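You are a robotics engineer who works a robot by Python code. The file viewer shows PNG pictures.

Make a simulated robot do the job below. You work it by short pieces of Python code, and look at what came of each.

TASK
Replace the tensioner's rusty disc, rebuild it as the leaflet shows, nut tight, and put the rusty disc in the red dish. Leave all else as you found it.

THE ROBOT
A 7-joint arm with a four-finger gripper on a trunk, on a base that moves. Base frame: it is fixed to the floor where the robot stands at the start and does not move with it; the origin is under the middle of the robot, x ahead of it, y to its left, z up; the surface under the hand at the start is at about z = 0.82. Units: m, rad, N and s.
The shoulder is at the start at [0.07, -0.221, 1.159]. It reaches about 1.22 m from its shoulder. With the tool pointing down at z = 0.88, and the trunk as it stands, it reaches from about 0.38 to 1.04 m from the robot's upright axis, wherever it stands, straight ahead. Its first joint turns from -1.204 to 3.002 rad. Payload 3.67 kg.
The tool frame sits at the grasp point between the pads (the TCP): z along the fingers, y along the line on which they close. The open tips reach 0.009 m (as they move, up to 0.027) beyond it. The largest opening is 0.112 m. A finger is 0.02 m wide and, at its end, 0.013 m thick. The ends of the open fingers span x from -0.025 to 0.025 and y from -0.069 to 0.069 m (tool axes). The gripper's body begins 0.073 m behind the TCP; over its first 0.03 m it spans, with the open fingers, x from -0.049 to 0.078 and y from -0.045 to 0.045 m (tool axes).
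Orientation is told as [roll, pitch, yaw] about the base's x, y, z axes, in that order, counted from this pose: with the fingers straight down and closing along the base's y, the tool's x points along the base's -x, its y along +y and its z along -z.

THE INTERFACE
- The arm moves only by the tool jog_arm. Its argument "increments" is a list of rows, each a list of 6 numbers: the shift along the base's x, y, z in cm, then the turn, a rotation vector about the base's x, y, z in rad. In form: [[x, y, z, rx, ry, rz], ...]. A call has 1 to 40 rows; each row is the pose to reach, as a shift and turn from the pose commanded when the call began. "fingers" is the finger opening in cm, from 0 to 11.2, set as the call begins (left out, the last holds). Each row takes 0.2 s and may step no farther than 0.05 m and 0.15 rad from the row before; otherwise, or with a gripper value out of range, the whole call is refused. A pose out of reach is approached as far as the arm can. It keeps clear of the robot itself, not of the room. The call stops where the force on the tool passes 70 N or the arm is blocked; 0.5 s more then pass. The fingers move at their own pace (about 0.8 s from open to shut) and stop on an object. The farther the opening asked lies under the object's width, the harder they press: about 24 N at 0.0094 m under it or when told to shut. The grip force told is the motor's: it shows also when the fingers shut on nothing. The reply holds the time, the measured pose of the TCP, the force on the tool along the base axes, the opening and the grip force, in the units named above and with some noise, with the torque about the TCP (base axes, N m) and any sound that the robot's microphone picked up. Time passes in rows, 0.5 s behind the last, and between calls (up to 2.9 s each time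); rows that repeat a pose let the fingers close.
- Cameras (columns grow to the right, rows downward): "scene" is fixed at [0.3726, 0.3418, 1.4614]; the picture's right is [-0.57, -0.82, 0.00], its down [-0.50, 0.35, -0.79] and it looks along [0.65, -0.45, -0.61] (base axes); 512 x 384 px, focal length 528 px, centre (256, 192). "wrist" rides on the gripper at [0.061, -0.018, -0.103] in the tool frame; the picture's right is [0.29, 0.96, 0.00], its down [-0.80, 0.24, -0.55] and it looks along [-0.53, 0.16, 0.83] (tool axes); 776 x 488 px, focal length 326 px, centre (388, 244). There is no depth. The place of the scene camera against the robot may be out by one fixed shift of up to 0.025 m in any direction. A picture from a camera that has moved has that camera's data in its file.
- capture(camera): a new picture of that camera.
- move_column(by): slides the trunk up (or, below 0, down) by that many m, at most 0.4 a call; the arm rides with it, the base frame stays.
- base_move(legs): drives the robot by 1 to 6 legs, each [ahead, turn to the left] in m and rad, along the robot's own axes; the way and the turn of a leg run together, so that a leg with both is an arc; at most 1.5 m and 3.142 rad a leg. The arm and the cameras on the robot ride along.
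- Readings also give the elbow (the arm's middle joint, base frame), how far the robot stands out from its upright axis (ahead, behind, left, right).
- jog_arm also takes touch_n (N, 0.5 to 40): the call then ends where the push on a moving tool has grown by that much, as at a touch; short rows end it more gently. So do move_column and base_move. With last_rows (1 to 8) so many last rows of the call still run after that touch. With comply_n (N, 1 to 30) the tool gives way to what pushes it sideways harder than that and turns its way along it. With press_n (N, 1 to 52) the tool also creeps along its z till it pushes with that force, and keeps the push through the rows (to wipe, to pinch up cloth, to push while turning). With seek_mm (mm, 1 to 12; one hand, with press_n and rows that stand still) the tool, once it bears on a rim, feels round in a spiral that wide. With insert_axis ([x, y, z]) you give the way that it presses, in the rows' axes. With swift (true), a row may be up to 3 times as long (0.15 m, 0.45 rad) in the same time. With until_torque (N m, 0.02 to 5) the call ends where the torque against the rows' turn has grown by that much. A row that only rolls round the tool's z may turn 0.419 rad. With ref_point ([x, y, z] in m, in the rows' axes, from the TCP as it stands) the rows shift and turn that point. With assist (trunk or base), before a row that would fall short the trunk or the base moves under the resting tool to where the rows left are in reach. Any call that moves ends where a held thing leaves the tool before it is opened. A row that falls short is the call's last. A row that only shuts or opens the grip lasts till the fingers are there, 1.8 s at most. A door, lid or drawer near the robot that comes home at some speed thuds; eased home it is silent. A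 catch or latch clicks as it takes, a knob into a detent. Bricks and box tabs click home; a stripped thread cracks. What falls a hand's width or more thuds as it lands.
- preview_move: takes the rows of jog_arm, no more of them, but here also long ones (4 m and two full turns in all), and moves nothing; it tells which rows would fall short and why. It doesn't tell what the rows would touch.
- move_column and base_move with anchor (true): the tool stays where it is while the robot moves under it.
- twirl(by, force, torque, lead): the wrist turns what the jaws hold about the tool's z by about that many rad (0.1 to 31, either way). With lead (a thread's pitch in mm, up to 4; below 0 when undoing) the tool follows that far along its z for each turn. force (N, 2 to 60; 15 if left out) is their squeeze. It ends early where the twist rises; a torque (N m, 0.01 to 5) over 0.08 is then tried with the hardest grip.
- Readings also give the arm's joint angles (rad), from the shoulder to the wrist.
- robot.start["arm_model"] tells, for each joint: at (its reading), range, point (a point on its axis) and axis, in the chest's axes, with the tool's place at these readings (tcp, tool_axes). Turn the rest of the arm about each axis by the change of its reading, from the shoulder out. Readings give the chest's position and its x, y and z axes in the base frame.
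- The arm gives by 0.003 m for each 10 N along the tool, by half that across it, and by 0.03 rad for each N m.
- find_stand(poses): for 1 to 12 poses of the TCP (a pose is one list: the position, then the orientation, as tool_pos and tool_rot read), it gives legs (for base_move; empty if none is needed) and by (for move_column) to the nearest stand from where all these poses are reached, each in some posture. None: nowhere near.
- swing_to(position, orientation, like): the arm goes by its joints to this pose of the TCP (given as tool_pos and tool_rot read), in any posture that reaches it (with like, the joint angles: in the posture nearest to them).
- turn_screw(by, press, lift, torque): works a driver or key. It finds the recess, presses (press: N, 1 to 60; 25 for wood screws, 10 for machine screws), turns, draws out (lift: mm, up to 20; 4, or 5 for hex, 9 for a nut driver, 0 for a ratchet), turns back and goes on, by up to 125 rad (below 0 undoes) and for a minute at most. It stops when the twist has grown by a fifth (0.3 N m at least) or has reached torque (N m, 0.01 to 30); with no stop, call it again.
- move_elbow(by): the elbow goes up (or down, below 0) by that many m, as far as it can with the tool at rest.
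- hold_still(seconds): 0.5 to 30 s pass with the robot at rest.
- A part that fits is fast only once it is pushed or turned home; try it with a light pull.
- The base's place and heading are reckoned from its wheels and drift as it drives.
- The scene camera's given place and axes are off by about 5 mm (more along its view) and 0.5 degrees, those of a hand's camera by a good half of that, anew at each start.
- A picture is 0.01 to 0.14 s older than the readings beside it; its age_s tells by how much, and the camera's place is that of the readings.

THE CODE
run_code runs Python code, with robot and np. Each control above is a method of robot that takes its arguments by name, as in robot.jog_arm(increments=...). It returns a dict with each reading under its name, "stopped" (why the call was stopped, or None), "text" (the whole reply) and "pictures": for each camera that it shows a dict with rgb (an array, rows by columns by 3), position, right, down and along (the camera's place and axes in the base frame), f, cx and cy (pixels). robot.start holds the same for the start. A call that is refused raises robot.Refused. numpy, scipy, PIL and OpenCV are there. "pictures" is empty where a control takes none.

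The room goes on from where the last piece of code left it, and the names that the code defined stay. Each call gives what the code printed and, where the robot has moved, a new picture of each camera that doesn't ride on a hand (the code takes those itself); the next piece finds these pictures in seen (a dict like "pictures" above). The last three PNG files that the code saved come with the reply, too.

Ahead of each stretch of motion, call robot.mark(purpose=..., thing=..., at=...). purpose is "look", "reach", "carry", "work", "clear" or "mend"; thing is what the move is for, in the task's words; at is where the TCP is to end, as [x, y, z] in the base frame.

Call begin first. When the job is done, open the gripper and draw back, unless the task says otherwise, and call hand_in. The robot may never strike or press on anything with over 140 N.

Request:
begin()

```text
The code runs in /workdir/runs/start0.
t: 0.0
tool_pos: [0.6274, -0.1024, 1.0232]
tool_rot: [0.0, -0.001, -0.002]
contact_force: [0.1, -0.9, 0.8]
wrist_torque: [0.0, -0.02, 0.0]
grip_width: 0.1118
gripper_force: 0.1
joint angles: [2.665, 0.056, 0.295, 2.065, -0.302, -0.651, 0.482]
elbow: [0.3394, -0.2399, 1.6058]
trunk travel left (down, up): [-0.607, 0.233]
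robot x, y, heading: [0.0027, 0.0005, -0.0]
stands out: [0.697, 0.28, 0.3, 0.314]
chest position: [0.0004, 0.0003, 1.1586]
chest axes: [[1.0, 0.0, -0.0002], [0.0, 1.0, 0.0002], [0.0002, -0.0002, 1.0]]
at 0 s; pictures: scene
```

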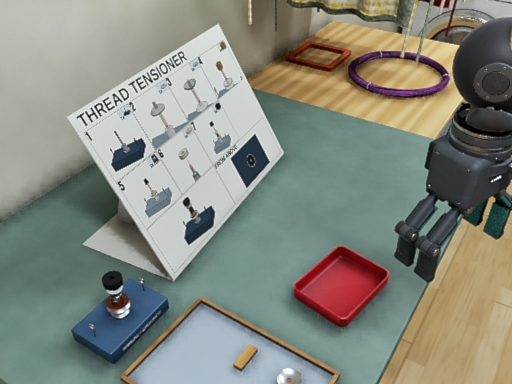

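```python
from PIL import Image
import json
print({k:v for k,v in robot.start.items() if k not in ('pictures',)})
def save(p,name,scale=1,crop=None):
    im=Image.fromarray(np.asarray(p['rgb']).astype(np.uint8))
    if crop: im=im.crop(crop)
    if scale!=1: im=im.resize((int(im.width*scale),int(im.height*scale)),Image.LANCZOS)
    im.save(name)
s=robot.capture(camera='scene'); w=robot.capture(camera='wrist')
S0=s['pictures']['scene']; W0=w['pictures']['wrist']
for p in (S0,W0): print({k:v for k,v in p.items() if k!='rgb'})
save(S0,'s0.png',2.5); save(W0,'w0.png',2)
```

```text
{'stopped': None, 'text': 't: 0.0\ntool_pos: [0.6274, -0.1024, 1.0232]\ntool_rot: [0.0, -0.001, -0.002]\ncontact_force: [0.1, -0.9, 0.8]\nwrist_torque: [0.0, -0.02, 0.0]\ngrip_width: 0.1118\ngripper_force: 0.1\njoint angles: [2.665, 0.056, 0.295, 2.065, -0.302, -0.651, 0.482]\nelbow: [0.3394, -0.2399, 1.6058]\ntrunk travel left (down, up): [-0.607, 0.233]\nrobot x, y, heading: [0.0027, 0.0005, -0.0]\nstands out: [0.697, 0.28, 0.3, 0.314]\nchest position: [0.0004, 0.0003, 1.1586]\nchest axes: [[1.0, 0.0, -0.0002], [0.0, 1.0, 0.0002], [0.0002, -0.0002, 1.0]]', 't': 0.0, 'tool_pos': [0.6274, -0.1024, 1.0232], 'tool_rot': [0.0, -0.001, -0.002], 'contact_force': [0.1, -0.9, 0.8], 'wrist_torque': [0.0, -0.02, 0.0], 'grip_width': 0.1118, 'gripper_force': 0.1, 'joint angles': [2.665, 0.056, 0.295, 2.065, -0.302, -0.651, 0.482], 'elbow': [0.3394, -0.2399, 1.6058], 'trunk travel left (down, up)': [-0.607, 0.233], 'robot x, y, heading': [0.0027, 0.0005, -0.0], 'stands out': [0.697, 0.28, 0.3, 0.314], 'chest position': [0.0004, 0.0003, 1.1586], 'chest axes': [[1.0, 0.0, -0.0002], [0.0, 1.0, 0.0002], [0.0002, -0.0002, 1.0]], 'arm_model': {'at': [2.66459, 0.05533, 0.29426, 2.0649, -0.30142, -0.65171, 0.48154],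 'range': [[-1.15192, 2.96706], [-0.40143, 2.56563], [-2.56563, 2.56563], [0.03491, 2.51327], [-2.86234, 2.86234], [-2.00713, 2.00713], [-3.00197, 3.00197]], 'point': [[0.0698, -0.1359, 0.0001], [0.0698, -0.2212, 0.0001], [0.1413, -0.2298, 0.1385], [0.3395, -0.2393, 0.4459], [0.4517, -0.1928, 0.345], [0.6272, -0.1011, 0.0855], [0.6272, -0.1011, 0.0305]], 'axis': [[0.0, -1.0, 0.0002], [0.8884, -0.0001, -0.459], [0.4583, -0.0551, 0.8871], [-0.2335, 0.9556, 0.18], [0.5376, 0.281, -0.795], [0.4635, -0.8861, 0.0002], [0.0002, -0.0001, -1.0]], 'slides': [False, False, False, False, False, False, False], 'tcp': [0.6272, -0.1011, -0.136], 'tool_axes': [[-1.0, -0.0004, -0.0002], [-0.0004, 1.0, -0.0001], [0.0002, -0.0001, -1.0]]}}
{'position': array([0.3726, 0.3418, 1.4614]), 'right': array([-0.5696, -0.8219,  0.    ]), 'down': array([-0.4989,  0.3458, -0.7947]), 'along': array([ 0.6532, -0.4527, -0.607 ]), 'f': 527.5, 'cx': 256.0, 'cy': 192.0, 'age_s': 0.08}
{'position': array([ 0.5668, -0.121 ,  1.1266]), 'right': array([-2.891e-01,  9.573e-01,  5.000e-04]), 'down': array([0.7972, 0.2404, 0.5538]), 'along': array([ 0.5301,  0.1604, -0.8326]), 'f': 325.8, 'cx': 388.0, 'cy': 244.0, 'age_s': 0.049}
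at 0 s; pictures: s0.png, w0.png
```

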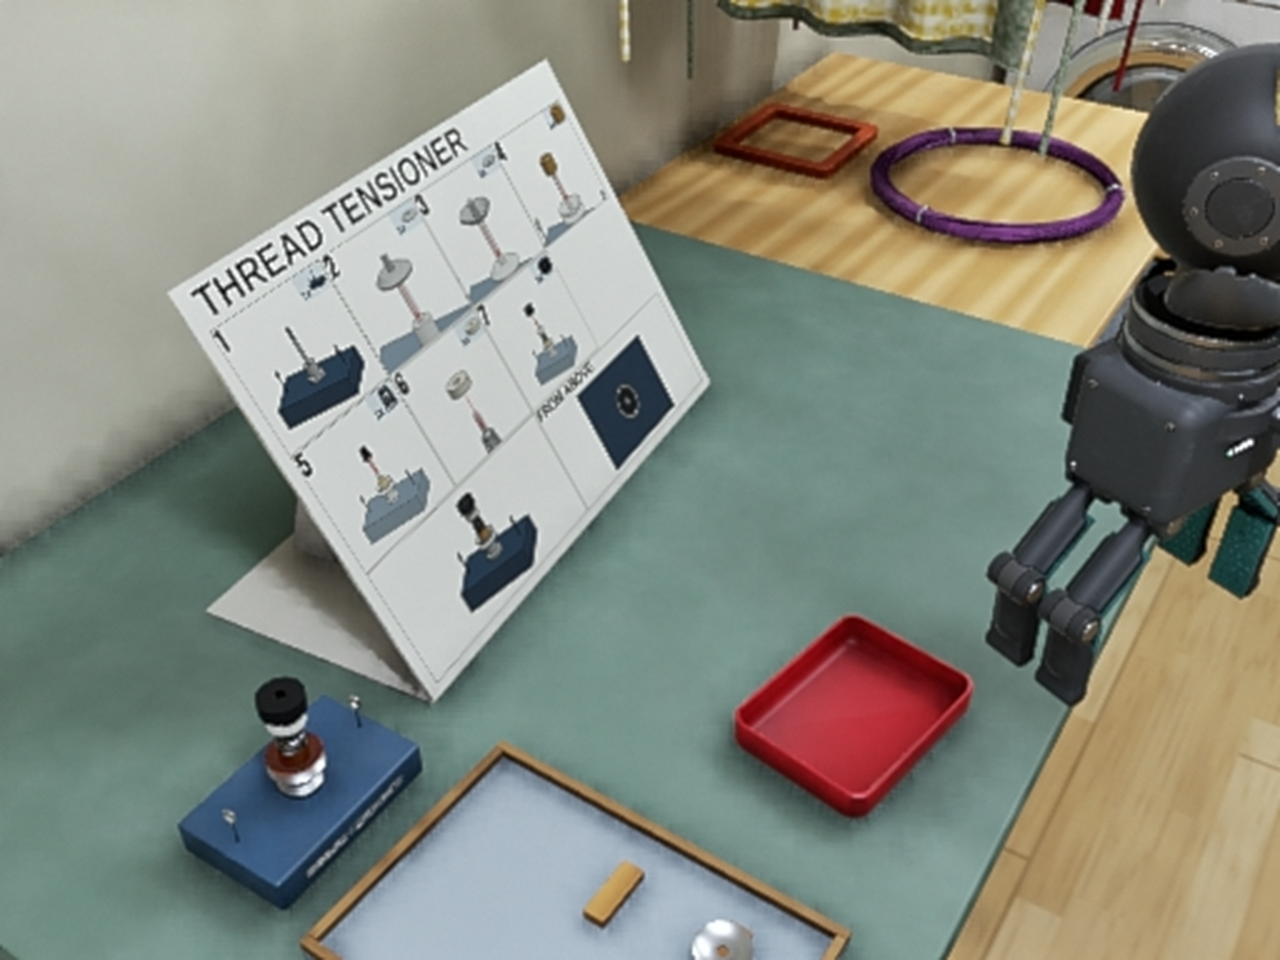

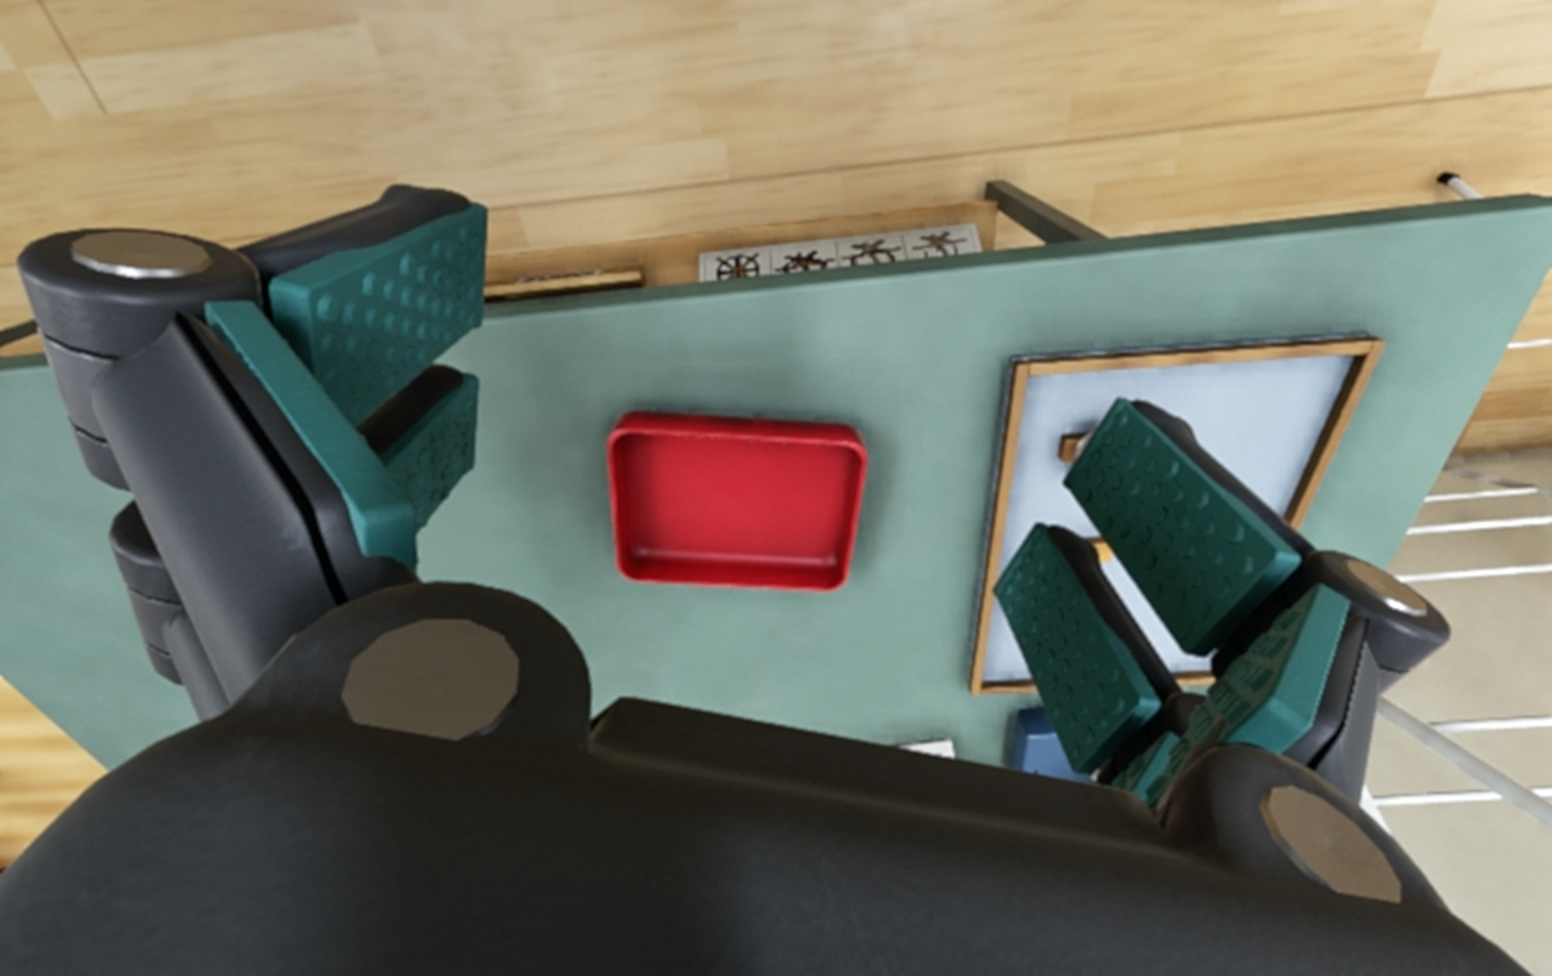

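```python
import cv2
def ray(p,u,v):
    d=np.array(p['along'])+np.array(p['right'])*(u-p['cx'])/p['f']+np.array(p['down'])*(v-p['cy'])/p['f']
    return np.array(p['position']),d/np.linalg.norm(d)
def onz(p,u,v,z):
    o,d=ray(p,u,v); return o+d*(z-o[2])/d[2]
def proj(p,X):
    d=np.array(X)-np.array(p['position']); z=d@p['along']
    return np.array([p['cx']+p['f']*(d@p['right'])/z,p['cy']+p['f']*(d@p['down'])/z]).T
def tri(obs):
    A=np.zeros((3,3));b=np.zeros(3)
    for p,u,v in obs:
        o,d=ray(p,u,v);M=np.eye(3)-np.outer(d,d);A+=M;b+=M@o
    X=np.linalg.solve(A,b)
    return X,[np.round(proj(p,X)-[u,v],1) for p,u,v in obs]
def avg(cam,n=6):
    ps=[robot.capture(camera=cam)['pictures'][cam] for i in range(n)]
    p=dict(ps[-1]); p['rgb']=np.mean([np.asarray(q['rgb'],float) for q in ps],0)
    for k in ('position','right','down','along'): p[k]=np.mean([q[k] for q in ps],0)
    return p
np.set_printoptions(precision=4,suppress=True)
S0=avg('scene',10)
save(S0,'a.png',5,(60,15,300,290)); save(S0,'b.png',9,(60,255,190,375))
for n,(u,v,z) in dict(dish=(855/2.5,715/2.5,.84),tens=(298/2.5,785/2.5,.845),traycorner=(502/2.5,745/2.5,.83),tc2=(850/2.5,935/2.5,.83),tc3=(303/2.5,943/2.5,.83),block=(614/2.5,890/2.5,.83),disc=(722/2.5,948/2.5,.835),l1=(434/2.5,700/2.5,.82),l2=(710/2.5,383/2.5,.82)).items(): print(n,onz(S0,u,v,z))
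print(tri([(S0,502/2.5,745/2.5),(W0,972/2,692/2)]))
print(tri([(S0,850/2.5,935/2.5),(W0,1015/2,362/2)]))
print(robot.capture(camera='scene')['text'])
```

```text
dish [ 0.7639 -0.094   0.84  ]
tens [0.9069 0.2174 0.845 ]
traycorner [0.8771 0.097  0.83  ]
tc2 [0.6523 0.0091 0.83  ]
tc3 [0.817  0.2554 0.83  ]
block [0.7491 0.0986 0.83  ]
disc [0.6831 0.0733 0.835 ]
l1 [0.9441 0.1106 0.82  ]
l2 [ 1.1439 -0.2683  0.82  ]
(array([0.8641, 0.1031, 0.8449]), [array([0.2, 0.5]), array([-0.2,  0.6])])
(array([0.6463, 0.0175, 0.846 ]), [array([-0.6, -0.7]), array([ 0.2, -1.1])])
taken
at 0 s; pictures: a.png, b.png
```

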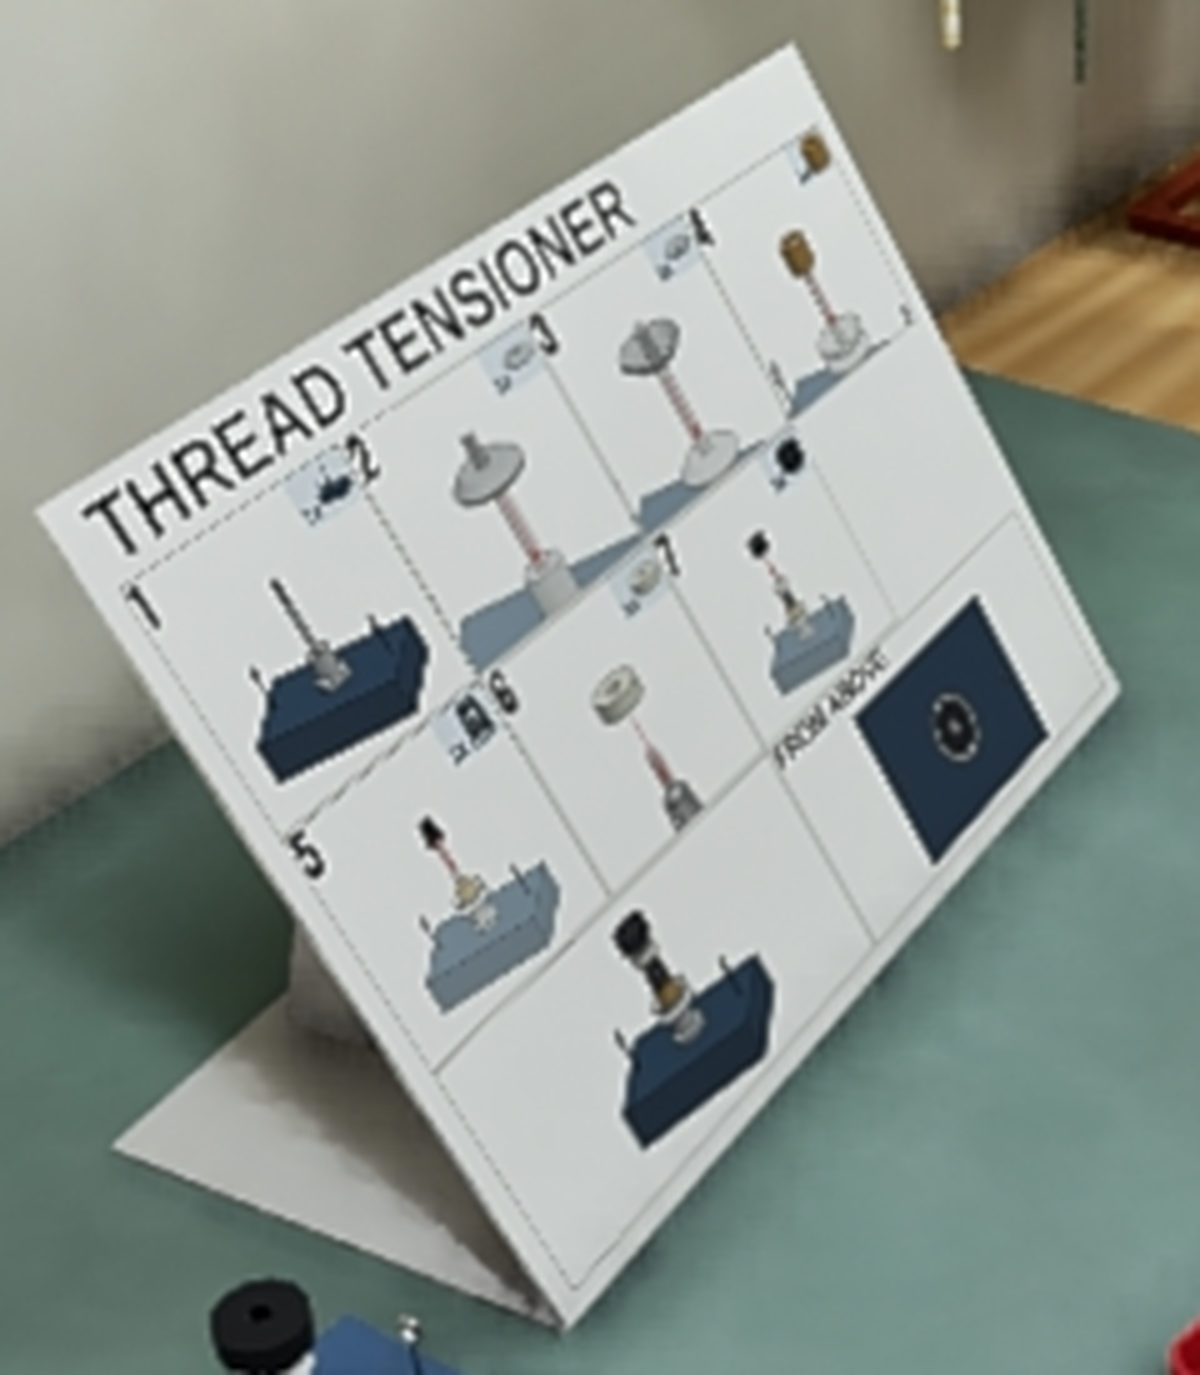

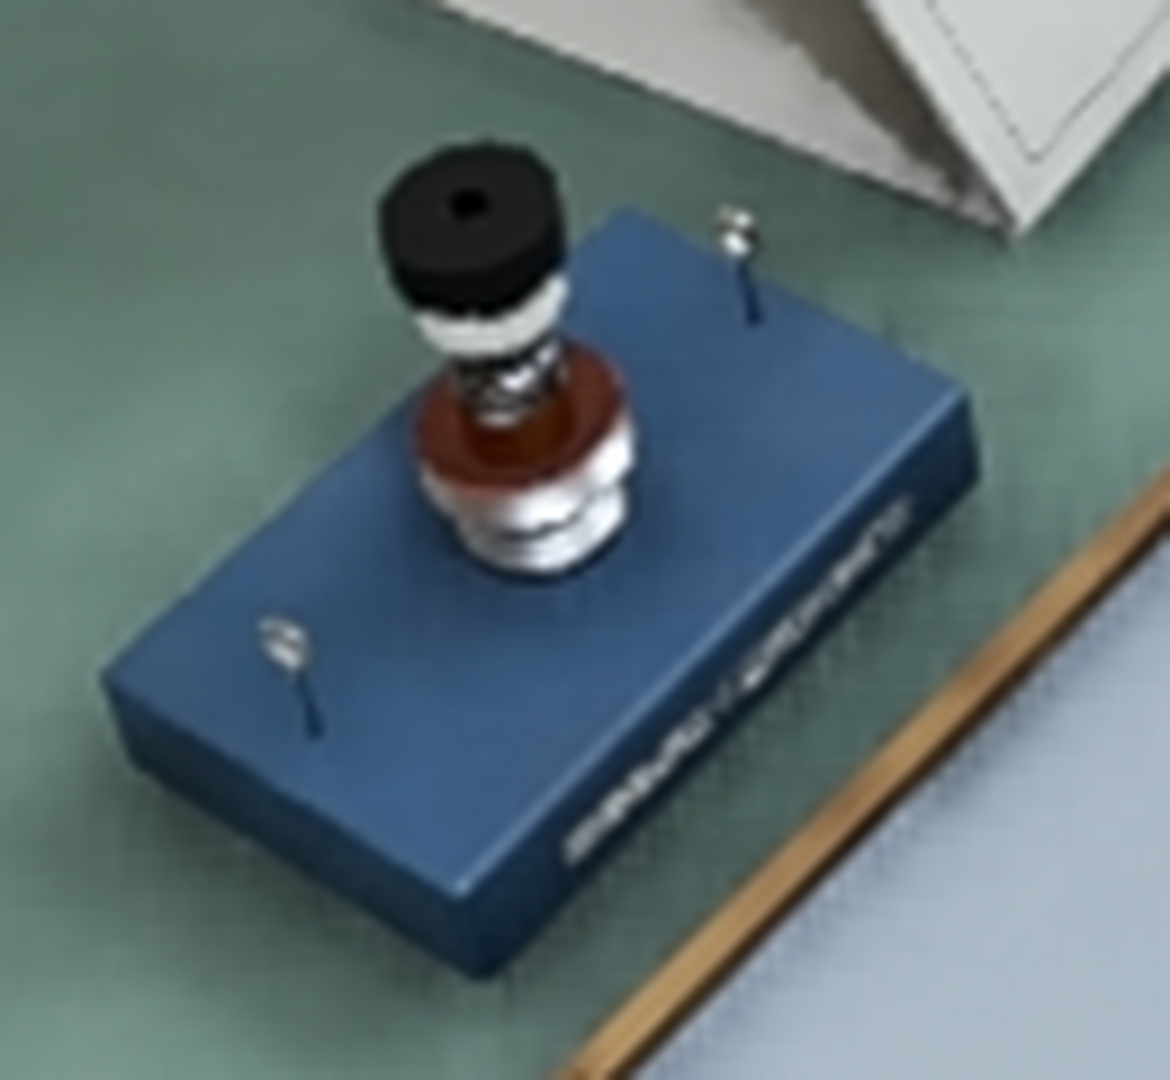

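```python
src=np.float32([[60+35/5,15+512/5],[60+795/5,15+40/5],[60+1122/5,15+690/5],[60+567/5,15+1330/5]])-0.5
dst=np.float32([[0,0],[1500,0],[1500,1100],[0,1100]])
H=cv2.getPerspectiveTransform(src,dst)
Image.fromarray(cv2.warpPerspective(S0['rgb'].astype(np.float32),H,(1500,1100),flags=cv2.INTER_LANCZOS4).clip(0,255).astype(np.uint8)).save('a.png')
save(S0,'b.png',10,(220,330,345,384))
W0=avg('wrist',6); save(W0,'c.png',5,(470,150,720,400))
```

```text
at 0 s; pictures: a.png, b.png, c.png
```

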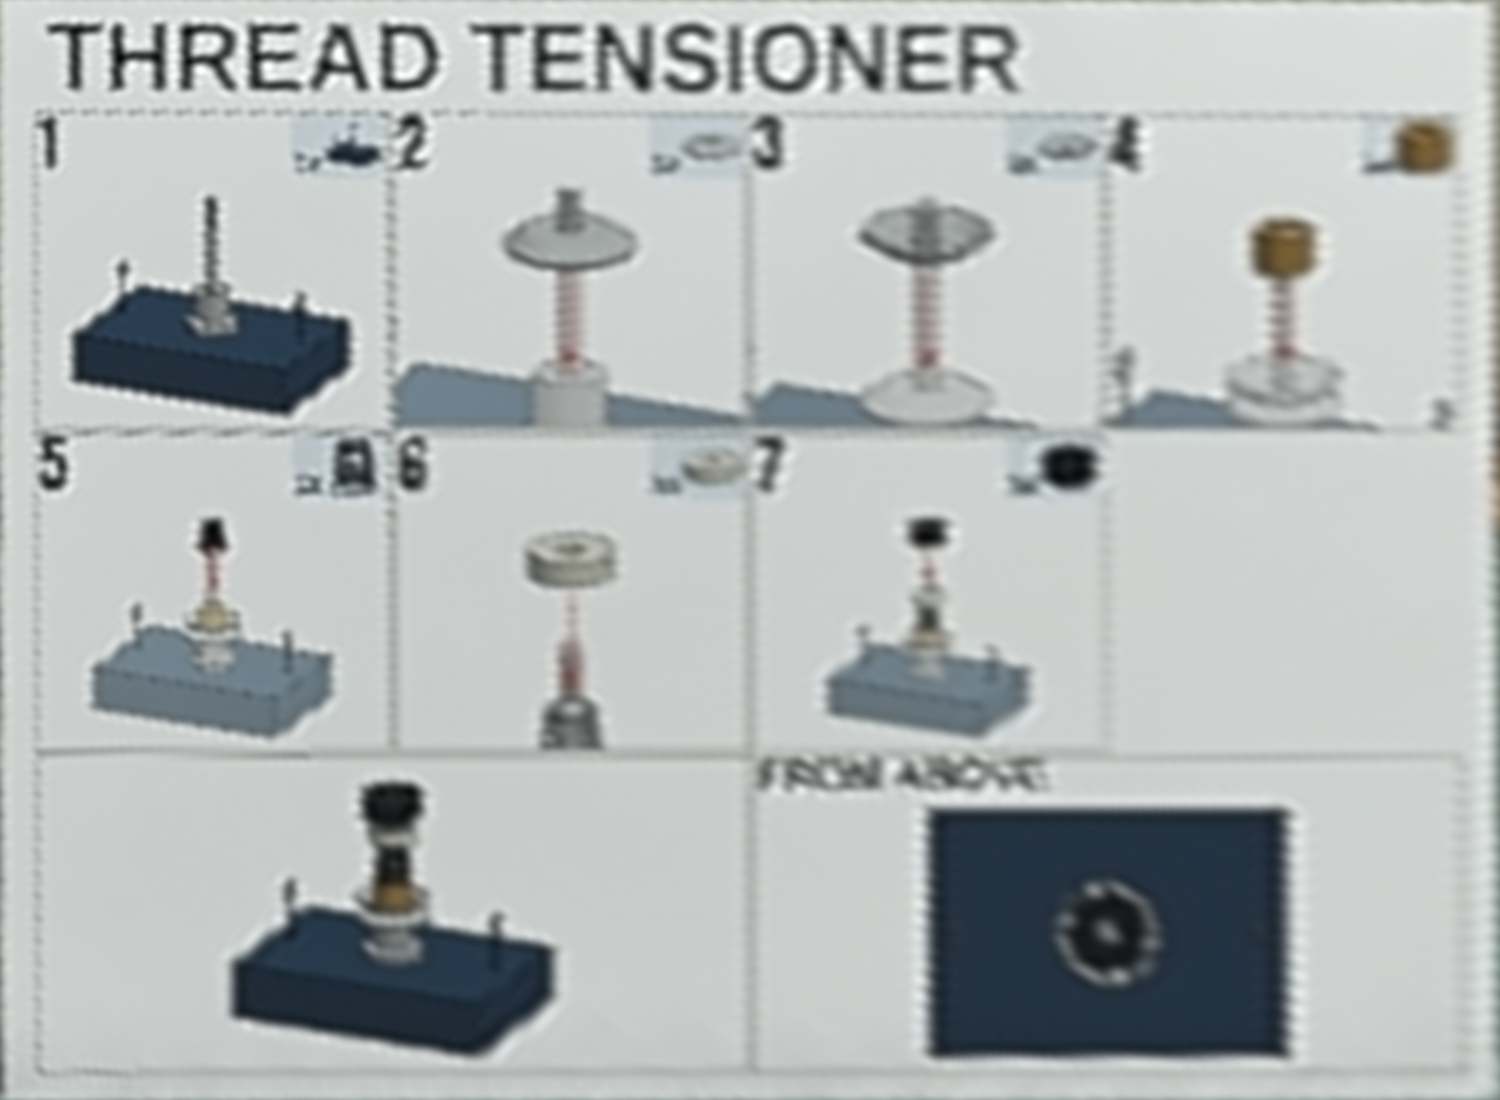

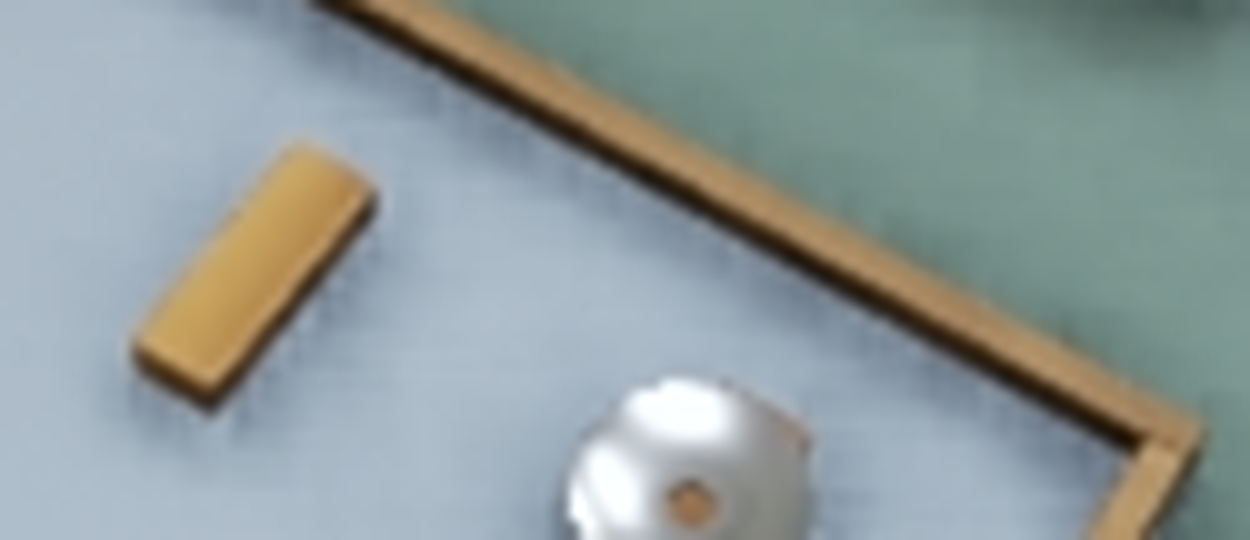

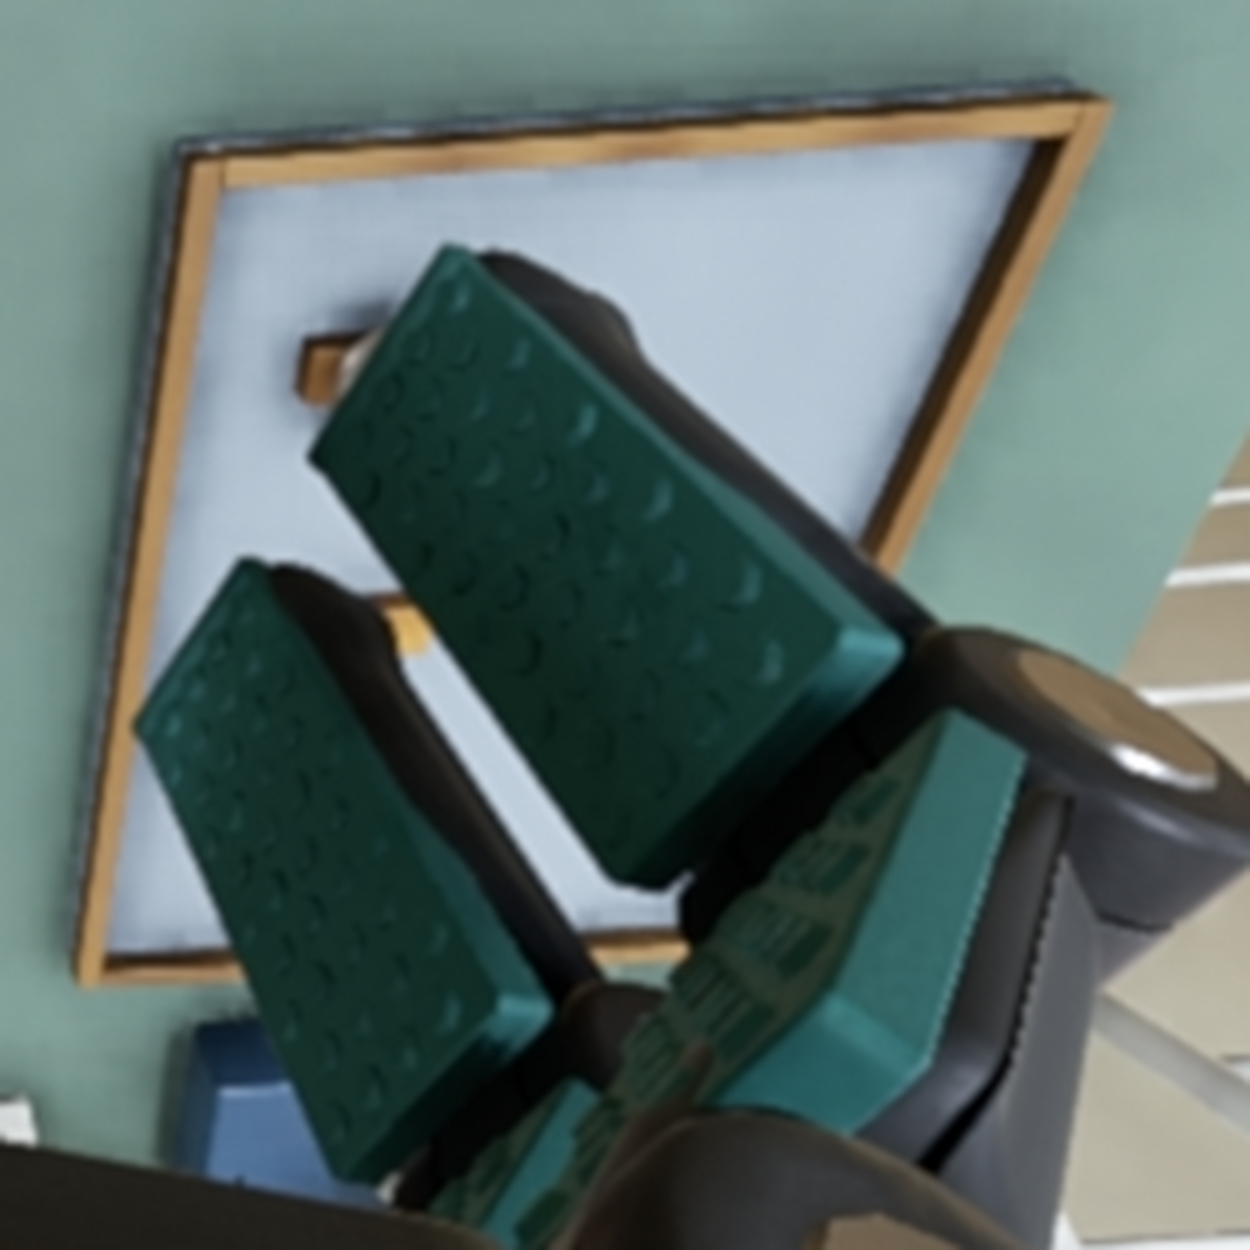

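```python
from scipy.spatial.transform import Rotation as Rot, Slerp
r=robot.capture(camera='wrist'); print(r.keys())
for i in range(4):
    p=robot.capture(camera='wrist')['pictures']['wrist']; print(p['position'],p['along'])
R0=np.diag([-1.,1,-1])
def Rof(rpy): return Rot.from_euler('xyz',rpy)
LAST=dict(robot.start)
def rep(r):
    global LAST
    LAST=r
    print('t',r['t'],'pos',r['tool_pos'],'rot',r['tool_rot'],'F',r['contact_force'],'T',r['wrist_torque'],'w',r['grip_width'],'gf',r['gripper_force'],'stop',r['stopped'])
    known=('t:','tool_pos','tool_rot','contact_force','wrist_torque','grip_width','gripper_force','elbow','trunk','robot x','stands','chest')
    for l in r['text'].split('\n'):
        if not l.startswith(known): print('   ',l)
    return r
def path_rows(wps,rpy=None,v=0.18,w=0.6,blend=0.025,start=None,rot_span=(0,1),nmin=2):
    p0=np.array(LAST['tool_pos'] if start is None else start[0],float); r0=Rof(LAST['tool_rot'] if start is None else start[1])
    P=[p0]+[np.array(x,float) for x in wps]
    pts=[P[0]]
    for i in range(1,len(P)-1):
        a,b,c=P[i-1],P[i],P[i+1]
        la,lc=np.linalg.norm(a-b),np.linalg.norm(c-b)
        A=b+(a-b)/la*min(blend,la/2); C=b+(c-b)/lc*min(blend,lc/2)
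        for t in np.linspace(0,1,9): pts.append((1-t)**2*A+2*t*(1-t)*b+t*t*C)
    pts.append(P[-1]); pts=np.array(pts)
    s=np.r_[0,np.cumsum(np.linalg.norm(np.diff(pts,axis=0),axis=1)+1e-9)]
    rv=np.zeros(3) if rpy is None else (Rof(rpy)*r0.inv()).as_rotvec()
    n=int(max(nmin,np.ceil(1.35*s[-1]/(v*.2)),np.ceil(1.35*np.linalg.norm(rv)/(w*.2)/(rot_span[1]-rot_span[0]))))
    t=np.arange(1,n+1)/n; a=.25
    f=np.where(t<a,t*t/(2*a),np.where(t>1-a,(1-a)-(1-t)**2/(2*a),t-a/2))/(1-a)
    rows=[]
    for x in f:
        p=np.array([np.interp(x*s[-1],s,pts[:,k]) for k in range(3)])
        g=np.clip((x-rot_span[0])/(rot_span[1]-rot_span[0]),0,1)
        rows.append([float(q) for q in np.r_[(p-p0)*100,rv*g]])
    return rows
def go(wps,rpy=None,v=0.18,w=0.6,blend=0.025,rot_span=(0,1),nmin=2,**kw):
    if np.ndim(wps)==1: wps=[wps]
    return rep(robot.jog_arm(increments=path_rows(wps,rpy,v,w,blend,None,rot_span,nmin),**kw))
def rel(d,v=0.05,**kw):
    return go(np.array(LAST['tool_pos'])+np.array(d),v=v,**kw)
# tensioner estimates
for z in (0.85,0.86): print(onz(S0,60+540/9,255+505/9,z))
for z in (0.93,0.94,0.95,0.96): print(onz(S0,60+468/9,255+205/9,z))
print(robot.preview_move(increments=[[20,30,-4,0,0,0.3],[27,32.5,-4,0,0,0.3],[27,32.5,-13,0,0,0.3],[27,32.5,-13,0,0,-1.2]])['text'])
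```

```text
dict_keys(['stopped', 'text', 'taken', 'pictures'])
[ 0.5668 -0.121   1.1266] [ 0.5301  0.1604 -0.8326]
[ 0.5668 -0.121   1.1266] [ 0.5301  0.1604 -0.8326]
[ 0.5668 -0.121   1.1266] [ 0.5301  0.1604 -0.8326]
[ 0.5668 -0.121   1.1266] [ 0.5301  0.1604 -0.8326]
[0.907  0.2153 0.85  ]
[0.8983 0.2174 0.86  ]
[0.8977 0.2176 0.93  ]
[0.8879 0.2199 0.94  ]
[0.878  0.2223 0.95  ]
[0.8681 0.2246 0.96  ]
every row is in reach
at 0 s; pictures: scene
```

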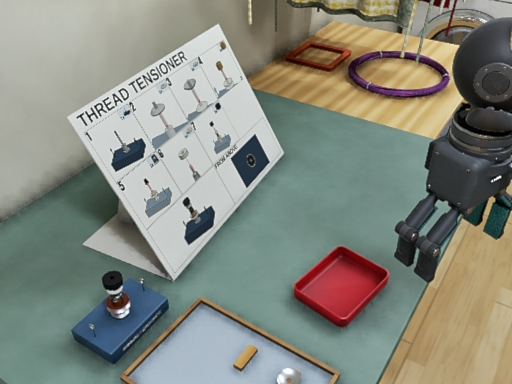

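```python
robot.mark(purpose='reach',thing='nut of the tensioner',at=[0.825,0.19,0.99])
YAW=0.35
go([0.825,0.19,0.99],[0,0,YAW],fingers=6.5)
W1=avg('wrist',6); save(W1,'a.png',2)
```

```text
t 3.3 pos [0.8244, 0.192, 0.9883] rot [0.002, -0.001, 0.352] F [-0.3, 0.7, 0.4] T [0.01, 0.01, -0.02] w 0.0653 gf 0.0 stop None
    joint angles: [2.218, -0.267, 0.51, 1.22, -0.298, -1.016, 0.326]
    joints allow a turn about the tool's z of: [0.349, -3.665]
at 3 s; pictures: scene, a.png
```

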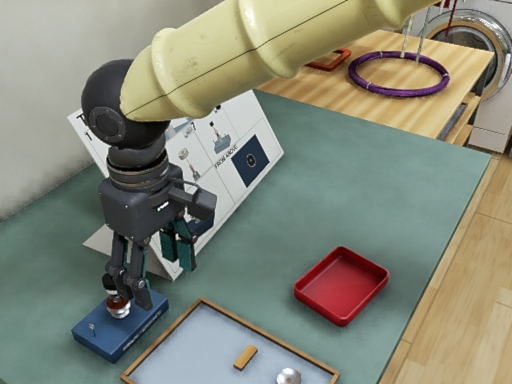

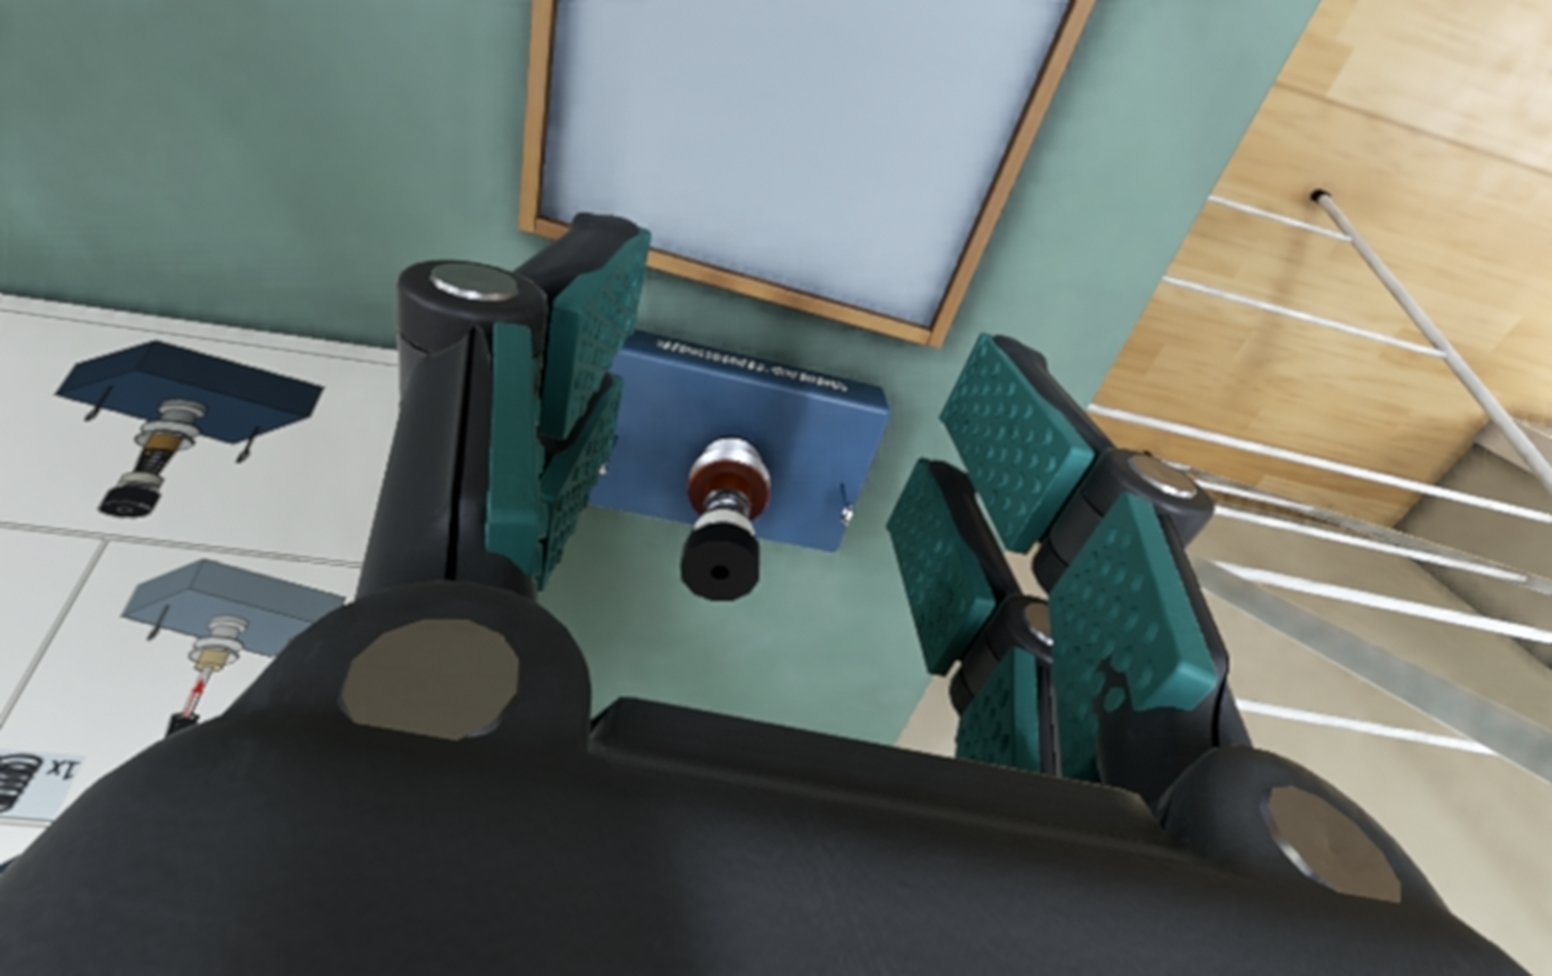

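```python
from PIL import ImageDraw
def zoom(p,box,sc,name=None,marks=(),grid=10,gamma=1.0,curves=()):
    a=(np.asarray(p['rgb'],float)/255)**gamma*255
    im=Image.fromarray(a.astype(np.uint8)).crop(box); im=im.resize((im.width*sc,im.height*sc),Image.BICUBIC)
    d=ImageDraw.Draw(im)
    if grid:
        for u in range((box[0]//grid+1)*grid,box[2],grid):
            d.line([((u-box[0])*sc,0),((u-box[0])*sc,8)],fill='yellow'); d.text(((u-box[0])*sc+2,8),str(u),fill='yellow')
        for v in range((box[1]//grid+1)*grid,box[3],grid):
            d.line([(0,(v-box[1])*sc),(8,(v-box[1])*sc)],fill='yellow'); d.text((10,(v-box[1])*sc-5),str(v),fill='yellow')
    for (u,v) in marks:
        x,y=(u-box[0])*sc,(v-box[1])*sc; d.line([(x-7,y),(x+7,y)],fill='lime'); d.line([(x,y-7),(x,y+7)],fill='lime')
    for c in curves:
        for (u,v) in c:
            x,y=(u-box[0])*sc,(v-box[1])*sc; d.ellipse([x-1,y-1,x+1,y+1],fill='magenta')
    if name: im.save(name)
    return im
def circ(p,c,r,n=48):
    t=np.linspace(0,2*np.pi,n,endpoint=False)
    return proj(p,np.array(c)+np.c_[r*np.cos(t),r*np.sin(t),0*t])
zoom(W1,(320,205,410,310),11,'a.png',gamma=.7)
zoom(W1,(0,160,180,420),5,grid=0).rotate(180).save('b.png')
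print(tri([(S0,60+468/9,255+205/9),(W1,360,286)]))
print(tri([(W0,972/2,692/2),(W1,520/2,231/2)]))
print(tri([(S0,502/2.5,745/2.5),(W1,520/2,231/2)]))
print(tri([(S0,303/2.5,943/2.5),(W1,940/2,347/2)]))
```

```text
(array([0.8913, 0.2192, 0.9369]), [array([-0.1, -0.2]), array([ 0.1, -0.4])])
(array([0.8745, 0.1103, 0.8352]), [array([-0.7,  0.6]), array([ 1.5, -0.6])])
(array([0.8704, 0.1061, 0.8418]), [array([-3.4,  0.2]), array([-4.4, -7.1])])
(array([0.8096, 0.2596, 0.8455]), [array([-2.6, -1.1]), array([-0.3, -4.8])])
at 3 s; pictures: a.png, b.png
```

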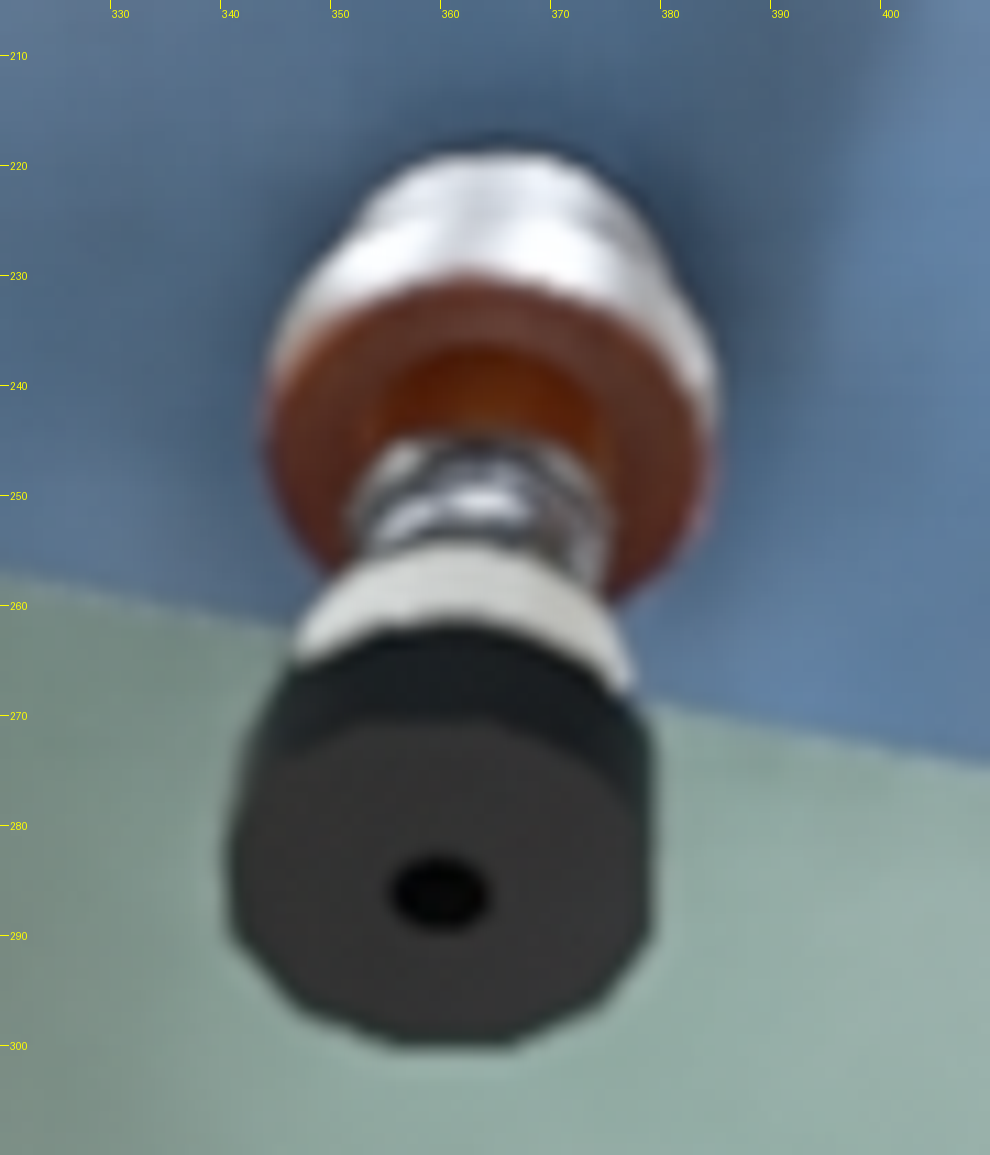

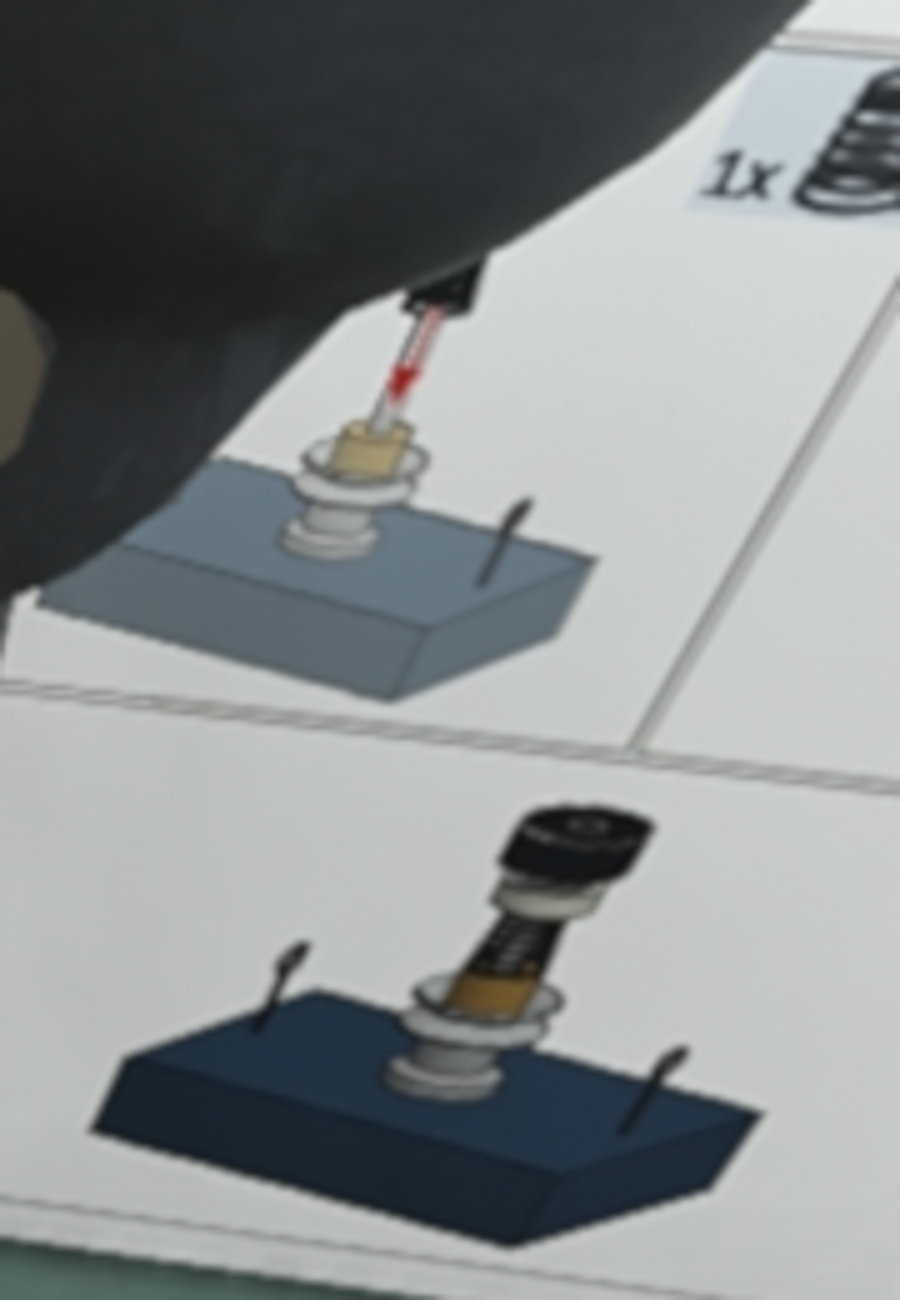

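```python
def tag(p):
    p['tcp']=np.array(LAST['tool_pos']); p['R']=Rof(LAST['tool_rot']).as_matrix()@R0; p['w']=LAST['grip_width']; return p
tag(W1)
W0['tcp']=np.array(robot.start['tool_pos']); W0['R']=Rof(robot.start['tool_rot']).as_matrix()@R0; W0['w']=0.1118
def shot(n=6): return tag(avg('wrist',n))
robot.mark(purpose='reach',thing='nut of the tensioner',at=[0.893,0.221,0.975])
go([0.893,0.220,0.975],[0,0,YAW],v=0.12,fingers=4.5)
W2=shot(); save(W2,'a.png',2)
zoom(W2,(290,110,490,330),6,'b.png',gamma=.7)
```

```text
t 4.8 pos [0.892, 0.2179, 0.9741] rot [0.004, 0.001, 0.353] F [1.2, 0.0, 0.0] T [0.0, -0.03, 0.0] w 0.045 gf 0.0 stop None
    joint angles: [2.033, -0.3, 0.532, 0.897, -0.377, -1.173, 0.305]
    joints allow a turn about the tool's z of: [0.698, -3.491]
at 5 s; pictures: scene, a.png, b.png
```

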